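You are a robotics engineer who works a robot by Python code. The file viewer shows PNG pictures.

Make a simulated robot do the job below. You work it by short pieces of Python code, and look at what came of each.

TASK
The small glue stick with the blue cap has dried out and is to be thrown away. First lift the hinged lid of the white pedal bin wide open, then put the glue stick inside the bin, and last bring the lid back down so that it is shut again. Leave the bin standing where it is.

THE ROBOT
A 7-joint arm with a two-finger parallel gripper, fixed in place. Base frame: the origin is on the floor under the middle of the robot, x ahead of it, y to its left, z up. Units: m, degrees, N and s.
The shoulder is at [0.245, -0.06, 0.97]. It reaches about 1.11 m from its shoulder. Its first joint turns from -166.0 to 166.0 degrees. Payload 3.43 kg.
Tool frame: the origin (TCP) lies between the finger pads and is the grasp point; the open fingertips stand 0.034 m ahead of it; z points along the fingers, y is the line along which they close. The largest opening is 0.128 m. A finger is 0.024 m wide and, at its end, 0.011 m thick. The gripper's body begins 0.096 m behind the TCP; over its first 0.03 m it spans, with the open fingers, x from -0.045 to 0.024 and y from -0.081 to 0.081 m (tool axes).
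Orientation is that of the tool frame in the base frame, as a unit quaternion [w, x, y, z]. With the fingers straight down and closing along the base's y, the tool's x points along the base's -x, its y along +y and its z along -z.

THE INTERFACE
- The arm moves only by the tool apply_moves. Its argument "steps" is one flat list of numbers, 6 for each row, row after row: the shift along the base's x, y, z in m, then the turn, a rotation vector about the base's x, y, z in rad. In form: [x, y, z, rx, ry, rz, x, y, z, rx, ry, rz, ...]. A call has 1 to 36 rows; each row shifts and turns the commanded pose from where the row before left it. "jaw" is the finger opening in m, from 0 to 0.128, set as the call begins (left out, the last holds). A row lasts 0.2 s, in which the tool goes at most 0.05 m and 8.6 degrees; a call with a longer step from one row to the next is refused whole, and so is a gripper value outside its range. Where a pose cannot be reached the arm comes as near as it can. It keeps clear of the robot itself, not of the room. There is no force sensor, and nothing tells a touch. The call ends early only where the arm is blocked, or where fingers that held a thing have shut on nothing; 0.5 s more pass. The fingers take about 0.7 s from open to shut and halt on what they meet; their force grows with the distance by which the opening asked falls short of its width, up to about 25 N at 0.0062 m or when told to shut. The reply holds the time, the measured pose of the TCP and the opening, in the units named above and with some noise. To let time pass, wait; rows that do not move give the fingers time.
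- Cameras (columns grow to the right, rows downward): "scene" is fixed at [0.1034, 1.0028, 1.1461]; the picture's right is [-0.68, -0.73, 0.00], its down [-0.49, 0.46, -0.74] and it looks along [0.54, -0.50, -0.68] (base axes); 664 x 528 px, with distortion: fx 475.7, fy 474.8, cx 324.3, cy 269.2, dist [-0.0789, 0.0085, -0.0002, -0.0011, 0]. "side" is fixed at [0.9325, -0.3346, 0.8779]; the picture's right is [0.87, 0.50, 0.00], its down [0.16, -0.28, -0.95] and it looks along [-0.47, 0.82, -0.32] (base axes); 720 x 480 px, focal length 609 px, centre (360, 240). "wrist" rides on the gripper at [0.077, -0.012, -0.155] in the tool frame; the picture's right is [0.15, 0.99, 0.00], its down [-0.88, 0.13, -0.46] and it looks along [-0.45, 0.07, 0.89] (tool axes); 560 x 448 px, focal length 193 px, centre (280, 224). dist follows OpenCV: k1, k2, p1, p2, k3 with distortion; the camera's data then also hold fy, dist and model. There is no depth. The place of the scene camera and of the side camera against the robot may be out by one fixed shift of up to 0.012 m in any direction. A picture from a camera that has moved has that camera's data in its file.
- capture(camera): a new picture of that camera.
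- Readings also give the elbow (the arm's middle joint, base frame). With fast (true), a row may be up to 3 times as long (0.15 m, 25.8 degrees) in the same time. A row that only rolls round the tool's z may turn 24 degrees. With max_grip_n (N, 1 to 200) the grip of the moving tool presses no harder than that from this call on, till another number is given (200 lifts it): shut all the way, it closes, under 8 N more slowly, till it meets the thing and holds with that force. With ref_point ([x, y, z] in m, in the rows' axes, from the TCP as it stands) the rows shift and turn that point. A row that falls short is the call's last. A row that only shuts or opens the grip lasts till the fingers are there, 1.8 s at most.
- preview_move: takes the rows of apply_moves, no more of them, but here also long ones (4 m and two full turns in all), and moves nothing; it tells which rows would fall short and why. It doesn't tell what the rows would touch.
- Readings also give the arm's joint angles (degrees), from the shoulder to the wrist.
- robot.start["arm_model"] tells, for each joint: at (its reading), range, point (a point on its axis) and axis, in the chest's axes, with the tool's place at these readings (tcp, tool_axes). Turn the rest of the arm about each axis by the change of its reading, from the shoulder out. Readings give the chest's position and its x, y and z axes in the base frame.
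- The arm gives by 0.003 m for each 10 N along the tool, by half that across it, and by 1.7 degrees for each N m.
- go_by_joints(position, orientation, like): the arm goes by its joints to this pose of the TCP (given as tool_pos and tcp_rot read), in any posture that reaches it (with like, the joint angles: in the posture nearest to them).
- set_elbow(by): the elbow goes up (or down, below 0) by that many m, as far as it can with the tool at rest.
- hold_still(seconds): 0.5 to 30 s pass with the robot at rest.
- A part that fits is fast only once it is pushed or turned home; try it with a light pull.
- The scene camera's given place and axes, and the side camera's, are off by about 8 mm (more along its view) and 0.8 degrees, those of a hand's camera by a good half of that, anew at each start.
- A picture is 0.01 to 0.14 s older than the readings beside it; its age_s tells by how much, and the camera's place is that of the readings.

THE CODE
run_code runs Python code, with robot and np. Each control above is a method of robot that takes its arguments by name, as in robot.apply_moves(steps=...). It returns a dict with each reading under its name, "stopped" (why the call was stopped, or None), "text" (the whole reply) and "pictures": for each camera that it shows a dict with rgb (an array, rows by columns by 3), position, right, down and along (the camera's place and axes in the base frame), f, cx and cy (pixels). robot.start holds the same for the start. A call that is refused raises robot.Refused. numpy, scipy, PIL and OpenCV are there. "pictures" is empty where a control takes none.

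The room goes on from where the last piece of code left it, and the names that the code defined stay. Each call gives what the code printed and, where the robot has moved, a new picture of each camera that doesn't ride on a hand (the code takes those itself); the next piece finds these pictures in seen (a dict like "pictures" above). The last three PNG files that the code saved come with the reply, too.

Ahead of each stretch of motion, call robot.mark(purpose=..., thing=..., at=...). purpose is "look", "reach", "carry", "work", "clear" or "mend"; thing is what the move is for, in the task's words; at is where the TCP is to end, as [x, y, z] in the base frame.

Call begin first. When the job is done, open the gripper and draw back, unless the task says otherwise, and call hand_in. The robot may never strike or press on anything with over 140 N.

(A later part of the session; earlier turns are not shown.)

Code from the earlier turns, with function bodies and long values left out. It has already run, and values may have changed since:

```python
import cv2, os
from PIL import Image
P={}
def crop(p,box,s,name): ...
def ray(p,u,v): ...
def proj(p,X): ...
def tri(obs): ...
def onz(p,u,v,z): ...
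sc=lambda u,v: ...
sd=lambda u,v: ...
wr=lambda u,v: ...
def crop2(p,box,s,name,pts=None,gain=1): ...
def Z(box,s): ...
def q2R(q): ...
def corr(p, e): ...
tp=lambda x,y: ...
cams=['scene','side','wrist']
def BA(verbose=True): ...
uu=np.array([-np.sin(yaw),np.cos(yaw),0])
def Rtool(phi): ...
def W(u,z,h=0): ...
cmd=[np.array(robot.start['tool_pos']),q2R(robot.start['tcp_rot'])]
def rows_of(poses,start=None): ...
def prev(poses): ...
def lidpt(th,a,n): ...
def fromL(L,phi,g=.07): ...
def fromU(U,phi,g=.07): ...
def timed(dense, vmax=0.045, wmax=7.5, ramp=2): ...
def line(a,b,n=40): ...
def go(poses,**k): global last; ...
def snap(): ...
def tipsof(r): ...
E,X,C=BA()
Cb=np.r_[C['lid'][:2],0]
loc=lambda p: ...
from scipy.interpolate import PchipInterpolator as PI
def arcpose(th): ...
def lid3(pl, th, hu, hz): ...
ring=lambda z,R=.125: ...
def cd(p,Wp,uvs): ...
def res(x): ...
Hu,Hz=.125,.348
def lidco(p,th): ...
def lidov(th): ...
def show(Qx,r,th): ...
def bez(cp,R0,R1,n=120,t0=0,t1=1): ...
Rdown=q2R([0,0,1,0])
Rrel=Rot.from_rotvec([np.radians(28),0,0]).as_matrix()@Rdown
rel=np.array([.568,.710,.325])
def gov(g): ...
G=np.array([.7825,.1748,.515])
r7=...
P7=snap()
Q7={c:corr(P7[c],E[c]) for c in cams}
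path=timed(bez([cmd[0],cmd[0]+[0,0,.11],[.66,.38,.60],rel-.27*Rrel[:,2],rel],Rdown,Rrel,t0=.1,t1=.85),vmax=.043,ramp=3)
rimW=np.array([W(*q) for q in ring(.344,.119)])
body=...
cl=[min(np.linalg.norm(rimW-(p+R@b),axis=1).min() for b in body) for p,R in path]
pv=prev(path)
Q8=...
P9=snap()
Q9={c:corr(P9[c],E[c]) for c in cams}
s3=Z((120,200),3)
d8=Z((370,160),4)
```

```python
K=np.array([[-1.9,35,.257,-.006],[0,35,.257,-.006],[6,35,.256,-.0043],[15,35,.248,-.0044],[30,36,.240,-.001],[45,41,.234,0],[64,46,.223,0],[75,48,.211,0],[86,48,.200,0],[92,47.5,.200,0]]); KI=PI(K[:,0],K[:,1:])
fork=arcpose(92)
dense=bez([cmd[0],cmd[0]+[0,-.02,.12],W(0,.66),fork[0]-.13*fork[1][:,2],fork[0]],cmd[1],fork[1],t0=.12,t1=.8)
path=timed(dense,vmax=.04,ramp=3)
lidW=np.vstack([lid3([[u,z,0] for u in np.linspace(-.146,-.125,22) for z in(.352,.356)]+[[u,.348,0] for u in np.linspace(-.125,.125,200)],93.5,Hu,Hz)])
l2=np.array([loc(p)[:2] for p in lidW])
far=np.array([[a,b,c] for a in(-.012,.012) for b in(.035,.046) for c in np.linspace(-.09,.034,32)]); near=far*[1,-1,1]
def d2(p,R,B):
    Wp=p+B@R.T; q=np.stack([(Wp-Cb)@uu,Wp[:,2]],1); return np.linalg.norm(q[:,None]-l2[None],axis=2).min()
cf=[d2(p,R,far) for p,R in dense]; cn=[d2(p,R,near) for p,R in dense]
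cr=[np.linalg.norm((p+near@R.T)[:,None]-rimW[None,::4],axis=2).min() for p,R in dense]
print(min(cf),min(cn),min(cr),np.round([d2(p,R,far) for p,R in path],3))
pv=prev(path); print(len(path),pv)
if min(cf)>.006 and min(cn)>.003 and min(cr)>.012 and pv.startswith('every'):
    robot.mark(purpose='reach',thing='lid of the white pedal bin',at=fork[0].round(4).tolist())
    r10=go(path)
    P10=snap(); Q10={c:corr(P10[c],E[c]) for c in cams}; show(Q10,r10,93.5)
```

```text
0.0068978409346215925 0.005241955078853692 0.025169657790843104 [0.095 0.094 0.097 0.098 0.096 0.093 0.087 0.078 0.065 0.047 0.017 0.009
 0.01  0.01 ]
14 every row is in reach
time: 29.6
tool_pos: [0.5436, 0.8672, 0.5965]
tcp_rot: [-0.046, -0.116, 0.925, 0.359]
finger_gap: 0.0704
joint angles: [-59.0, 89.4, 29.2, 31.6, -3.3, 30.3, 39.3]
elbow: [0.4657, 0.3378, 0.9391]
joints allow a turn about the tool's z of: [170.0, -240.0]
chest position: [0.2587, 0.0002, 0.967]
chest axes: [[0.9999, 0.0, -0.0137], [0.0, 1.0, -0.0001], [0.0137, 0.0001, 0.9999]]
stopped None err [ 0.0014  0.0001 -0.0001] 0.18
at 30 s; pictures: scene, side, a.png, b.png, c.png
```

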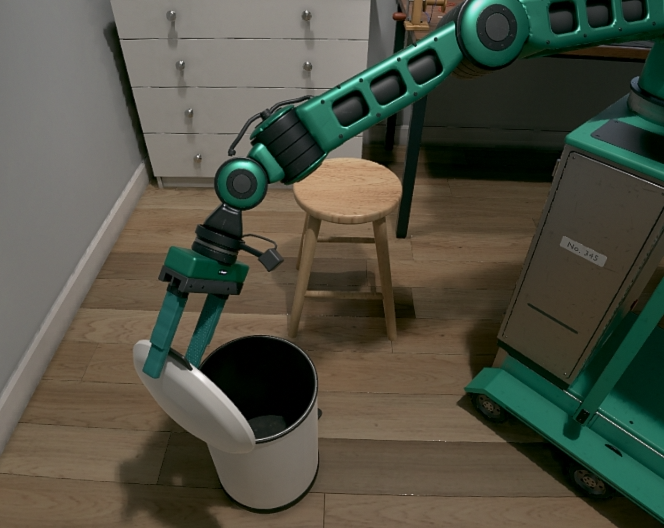

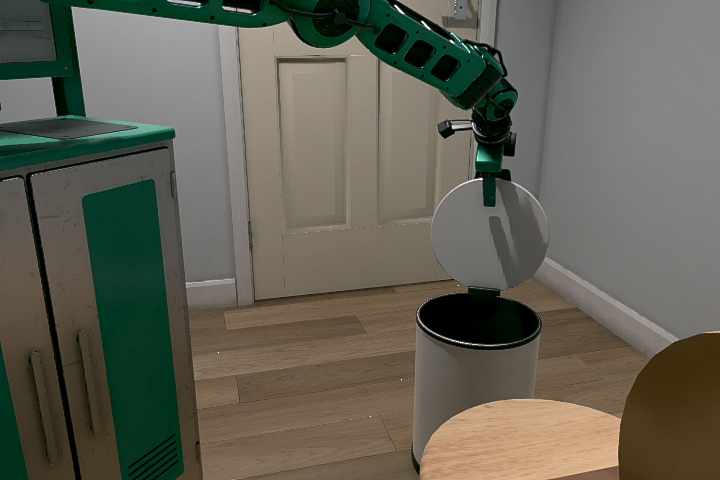

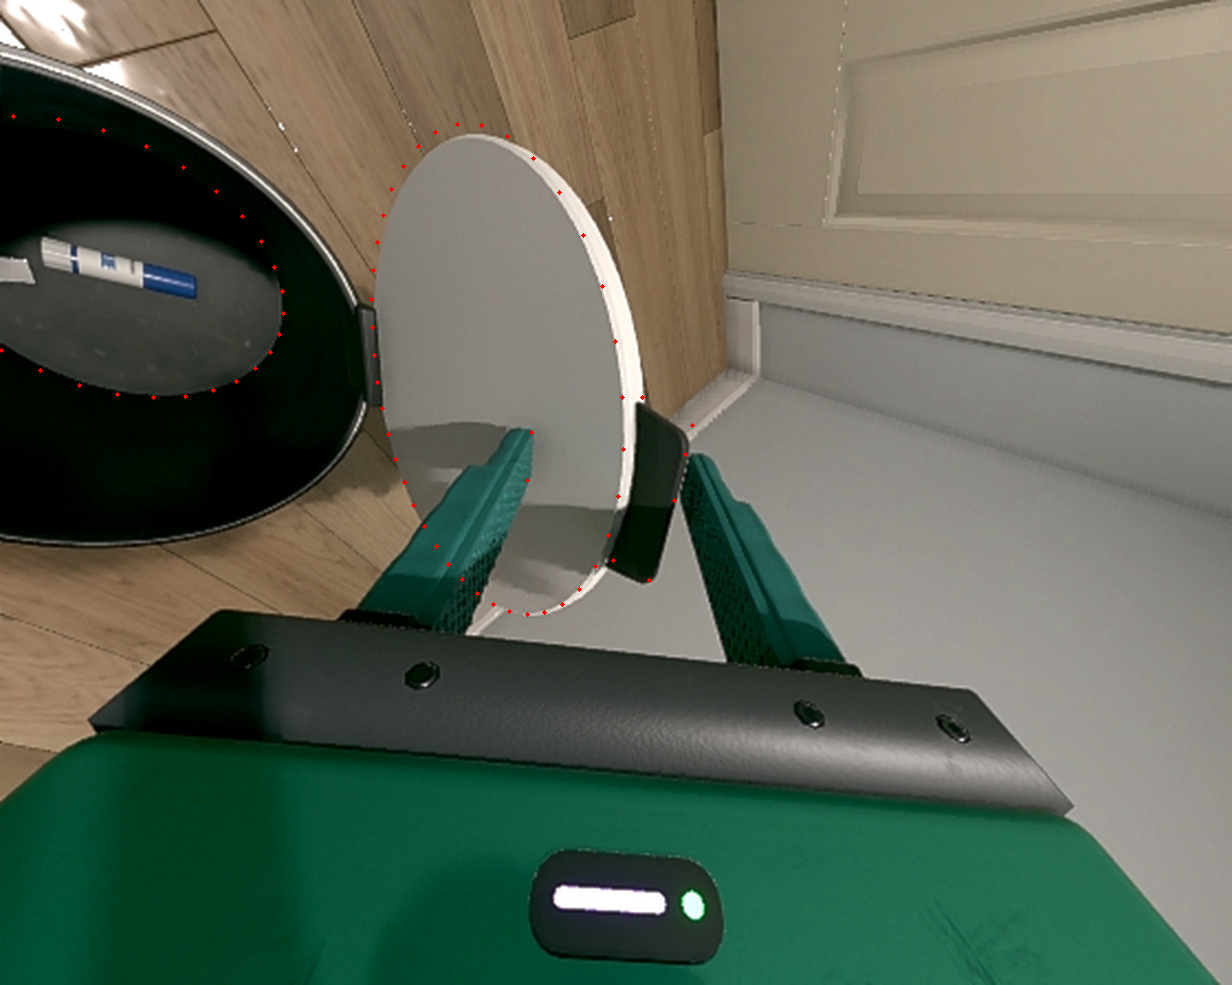

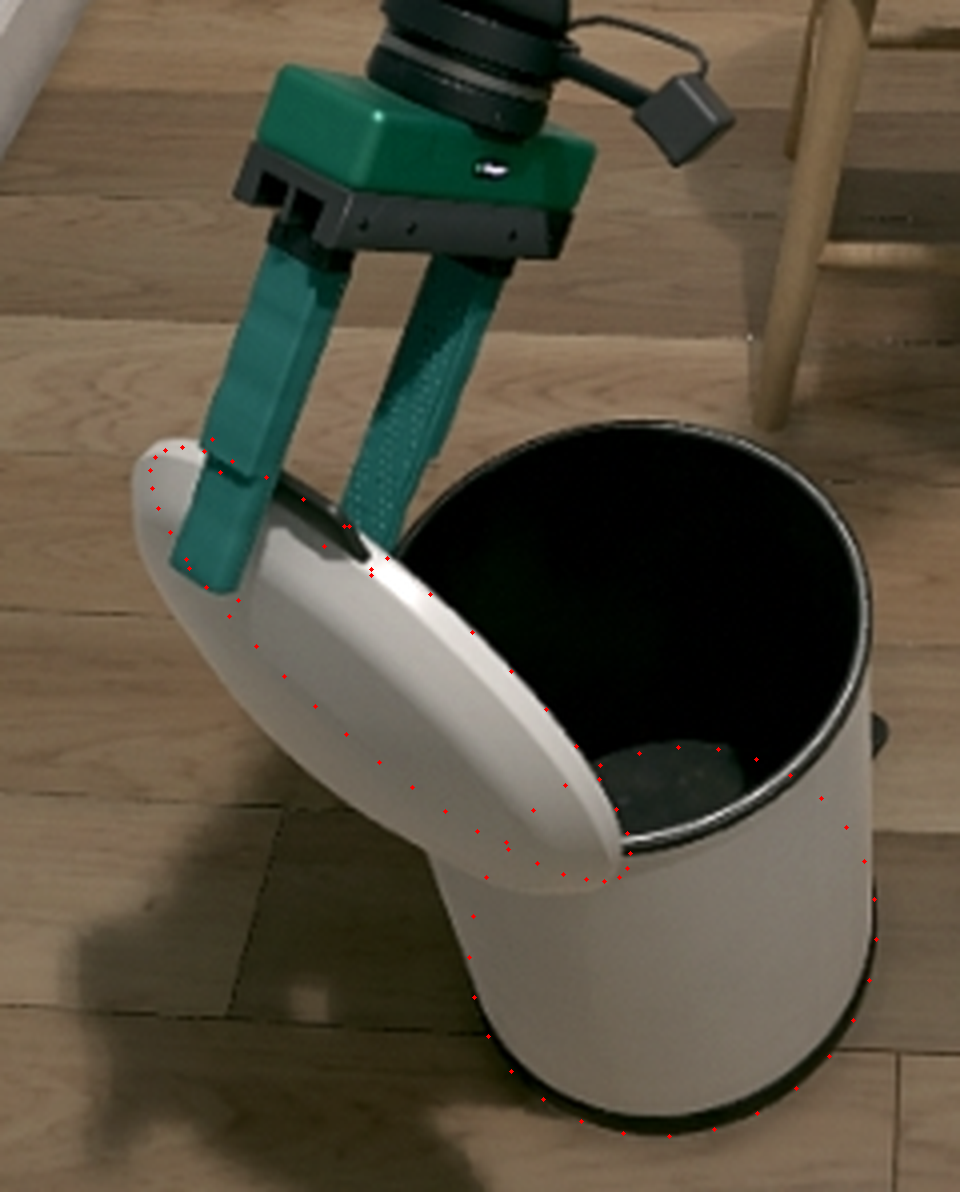

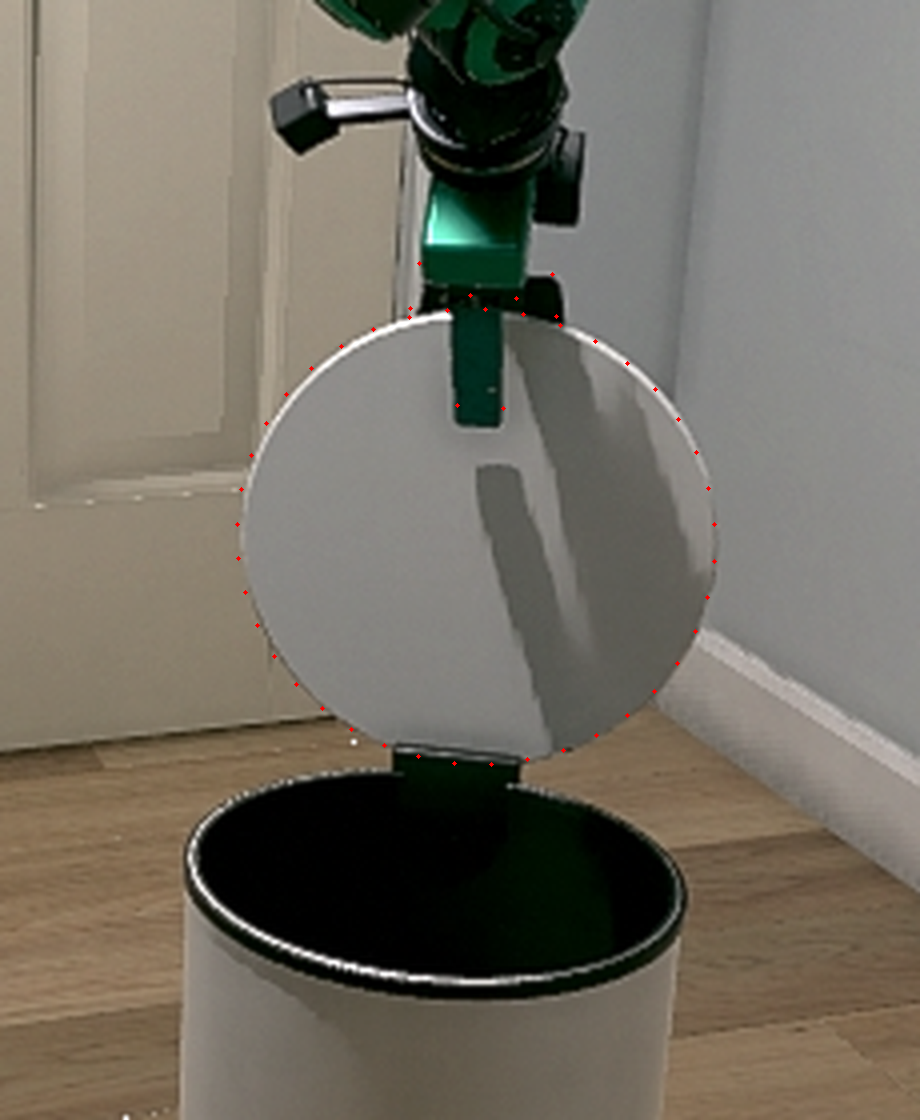

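```python
path=timed([arcpose(t) for t in np.linspace(92,-1.9,200)],vmax=.025,ramp=5)
pv=prev(path); print(len(path),pv,loc(path[-1][0]+path[-1][1]@[0,-.035,.034]))
robot.mark(purpose='work',thing='lid of the white pedal bin',at=path[-1][0].round(4).tolist())
r11=go(path)
P11=snap(); Q11={c:corr(P11[c],E[c]) for c in cams}; show(Q11,r11,0); print([loc(t) for t in tipsof(r11)])
```

```text
21 every row is in reach [-0.1317  0.3335 -0.    ]
time: 34.3
tool_pos: [0.6086, 0.5976, 0.3816]
tcp_rot: [-0.057, -0.111, 0.88, 0.458]
finger_gap: 0.0704
joint angles: [-31.0, 98.5, 21.3, 67.6, -32.2, -0.1, 14.4]
elbow: [0.6197, 0.1836, 0.8614]
joints allow a turn about the tool's z of: [200.0, -260.0]
chest position: [0.2588, 0.0002, 0.9669]
chest axes: [[0.9999, 0.0, -0.0138], [0.0, 1.0, 0.0], [0.0138, 0.0, 0.9999]]
stopped None err [-0.0009 -0.0036 -0.0001] 0.16
[array([-0.135 ,  0.3333,  0.0103]), array([-0.0946,  0.3909,  0.0101]), array([-0.1351,  0.3332, -0.0137]), array([-0.0947,  0.3909, -0.0139])]
at 34 s; pictures: scene, side, a.png, b.png, c.png
```

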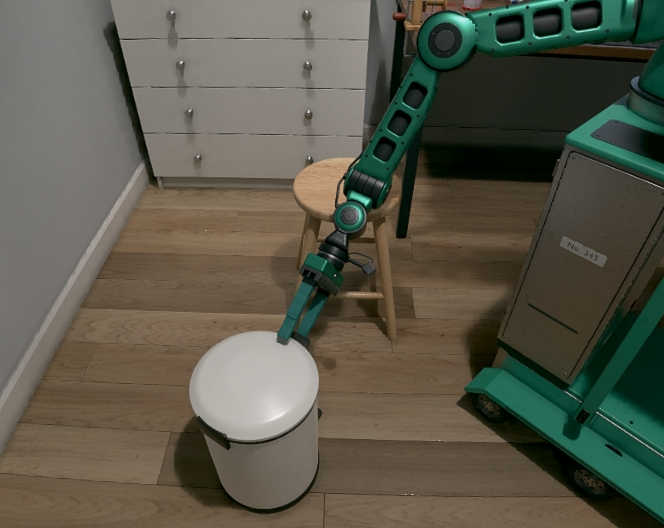

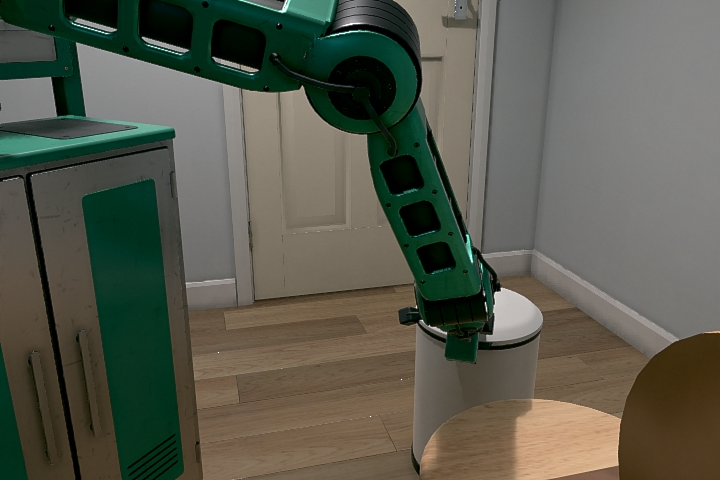

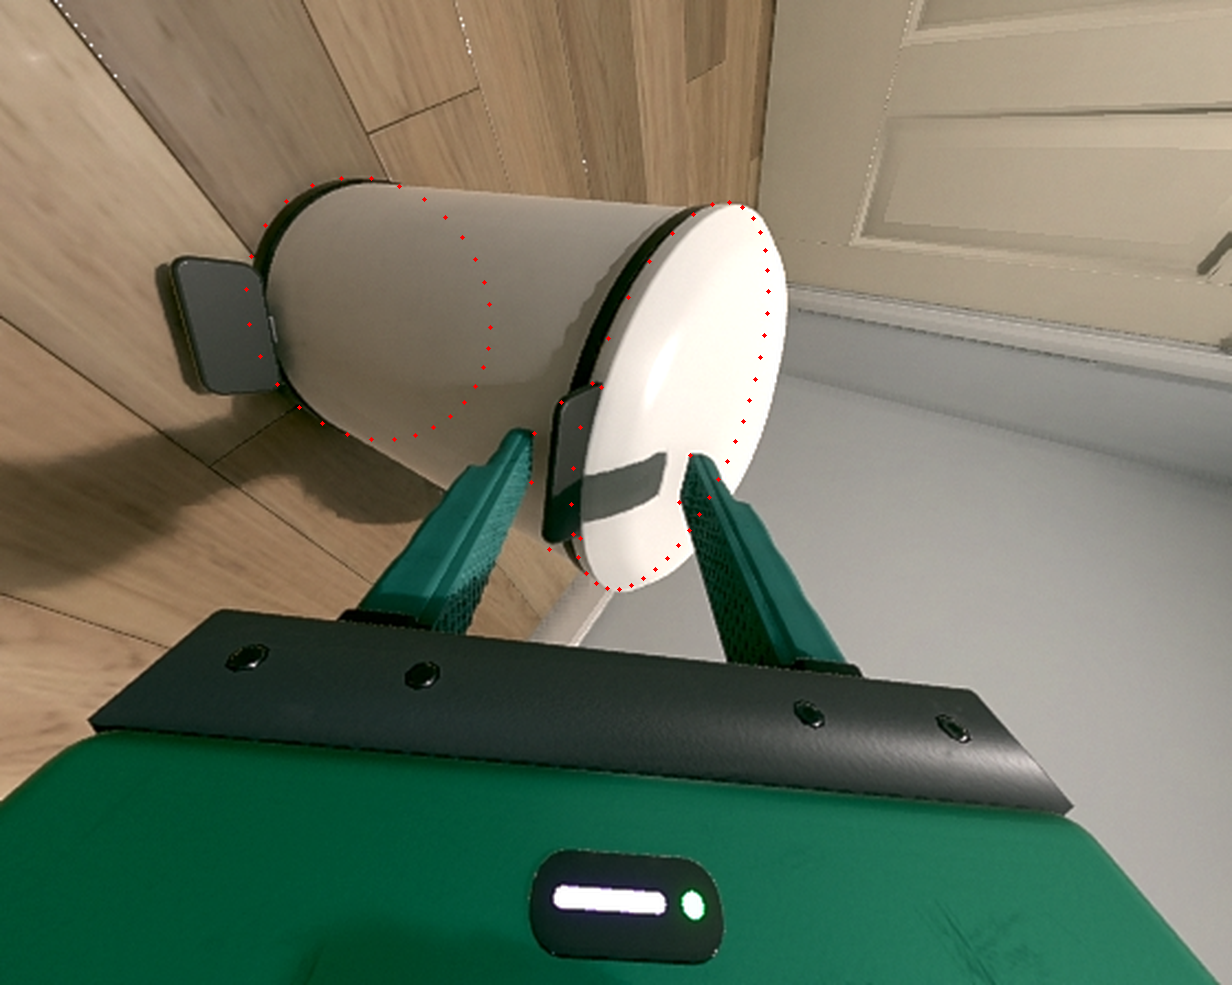

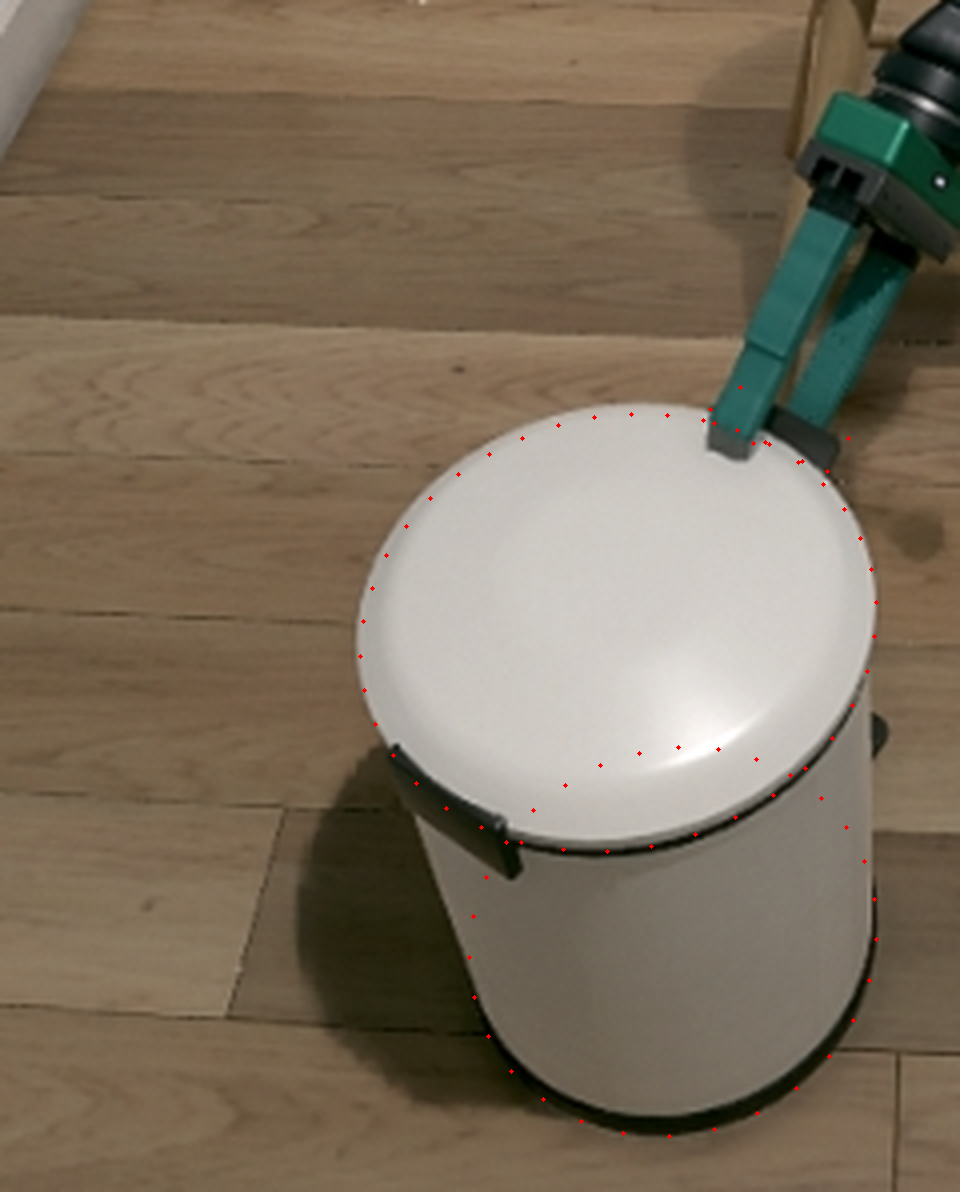

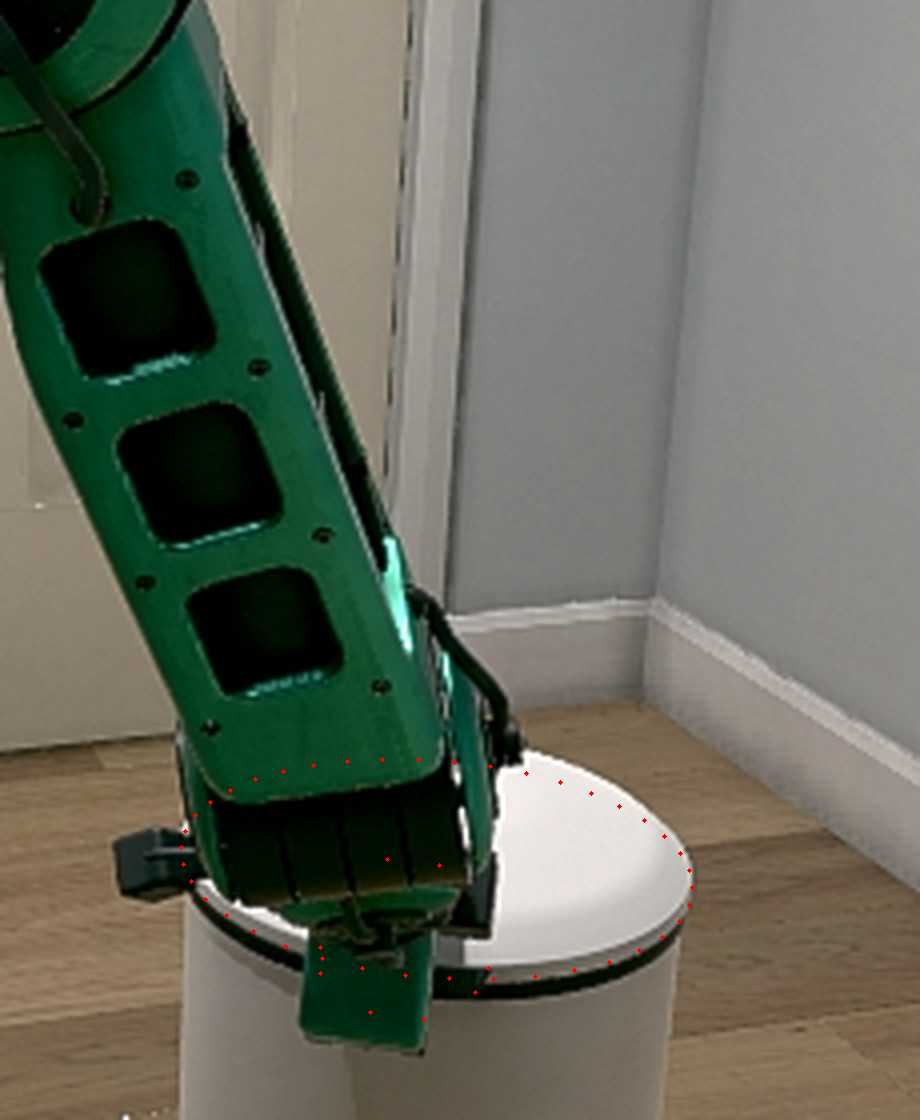

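```python
endp=cmd[0]-.16*cmd[1][:,2]+np.array([-.02,0,.10])
path=timed(bez([cmd[0],cmd[0]-.12*cmd[1][:,2],endp],cmd[1],cmd[1]),vmax=.042,ramp=2)
print(len(path),prev(path))
robot.mark(purpose='clear',thing='lid of the white pedal bin',at=endp.round(4).tolist())
r12=go(path,jaw=.128)
P12=snap()
for c,b,n in(('scene',(170,310,340,528),'a.png'),('side',(400,270,560,420),'b.png')):
    im=np.hstack([p[c]['rgb'][b[1]:b[3],b[0]:b[2]] for p in(P,P12)]); Image.fromarray(cv2.resize(im,None,fx=4,fy=4,interpolation=cv2.INTER_CUBIC)).save(n)
```

```text
8 every row is in reach
time: 36.3
tool_pos: [0.6187, 0.4731, 0.5735]
tcp_rot: [-0.056, -0.108, 0.881, 0.457]
finger_gap: 0.1275
joint angles: [-19.3, 71.4, 17.4, 104.7, -37.3, -5.7, 8.7]
elbow: [0.6597, 0.0975, 1.0761]
joints allow a turn about the tool's z of: [200.0, -190.0]
chest position: [0.2588, 0.0002, 0.9669]
chest axes: [[0.9999, 0.0, -0.0138], [0.0, 1.0, 0.0], [0.0138, 0.0, 0.9999]]
stopped None err [-0.003  -0.001   0.0001] 0.28
at 36 s; pictures: scene, side, a.png, b.png
```

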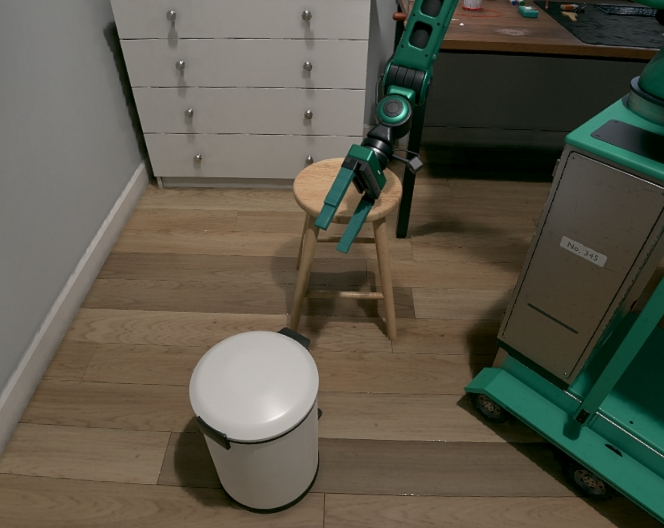

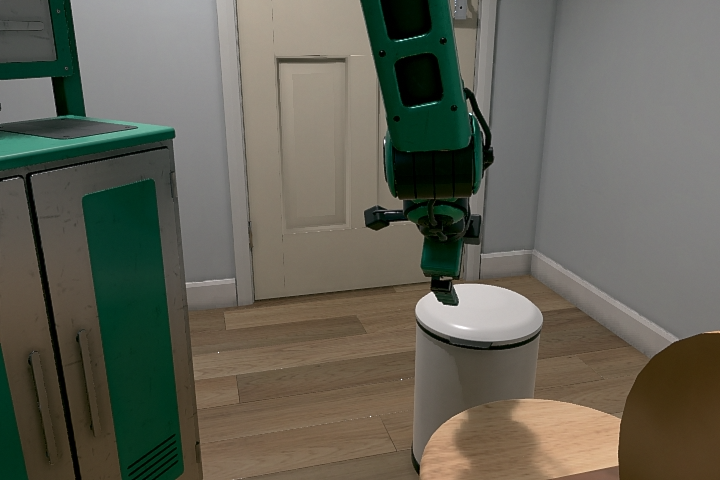

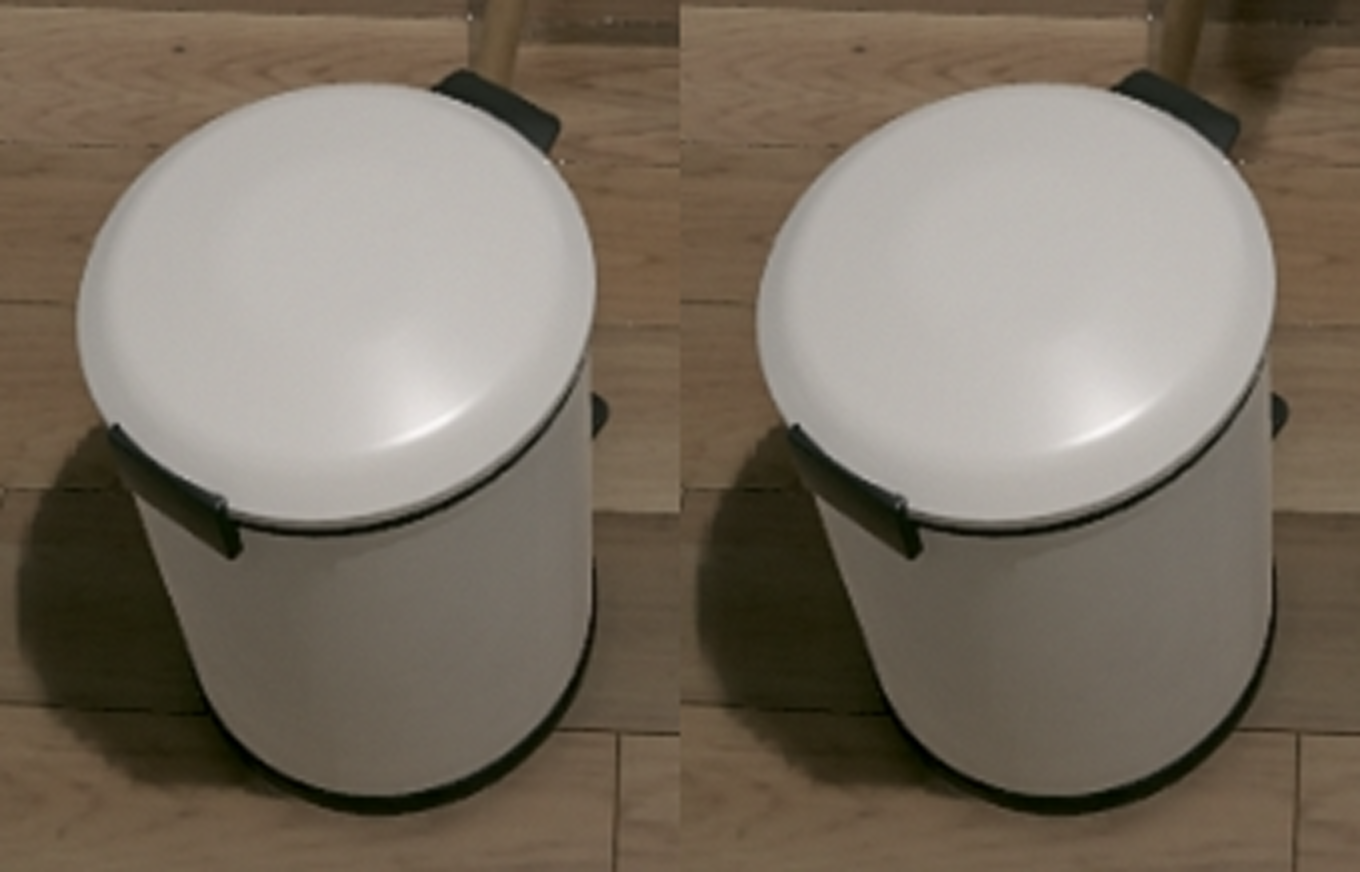

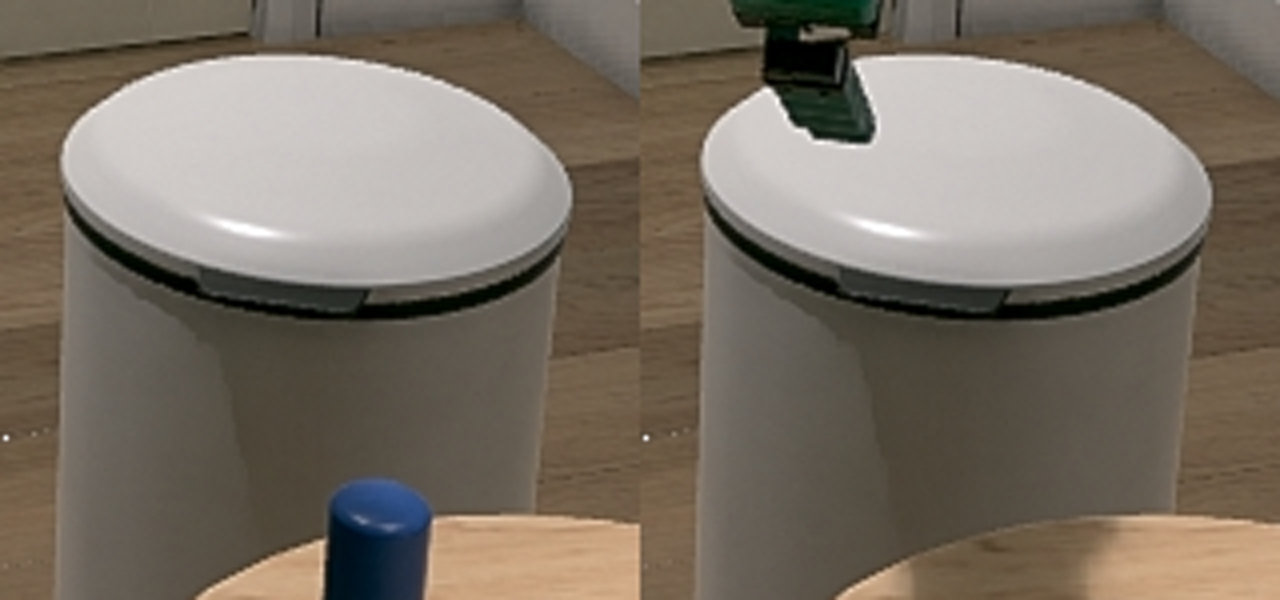

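Request:
hand_in()

```text
Handed in.
```

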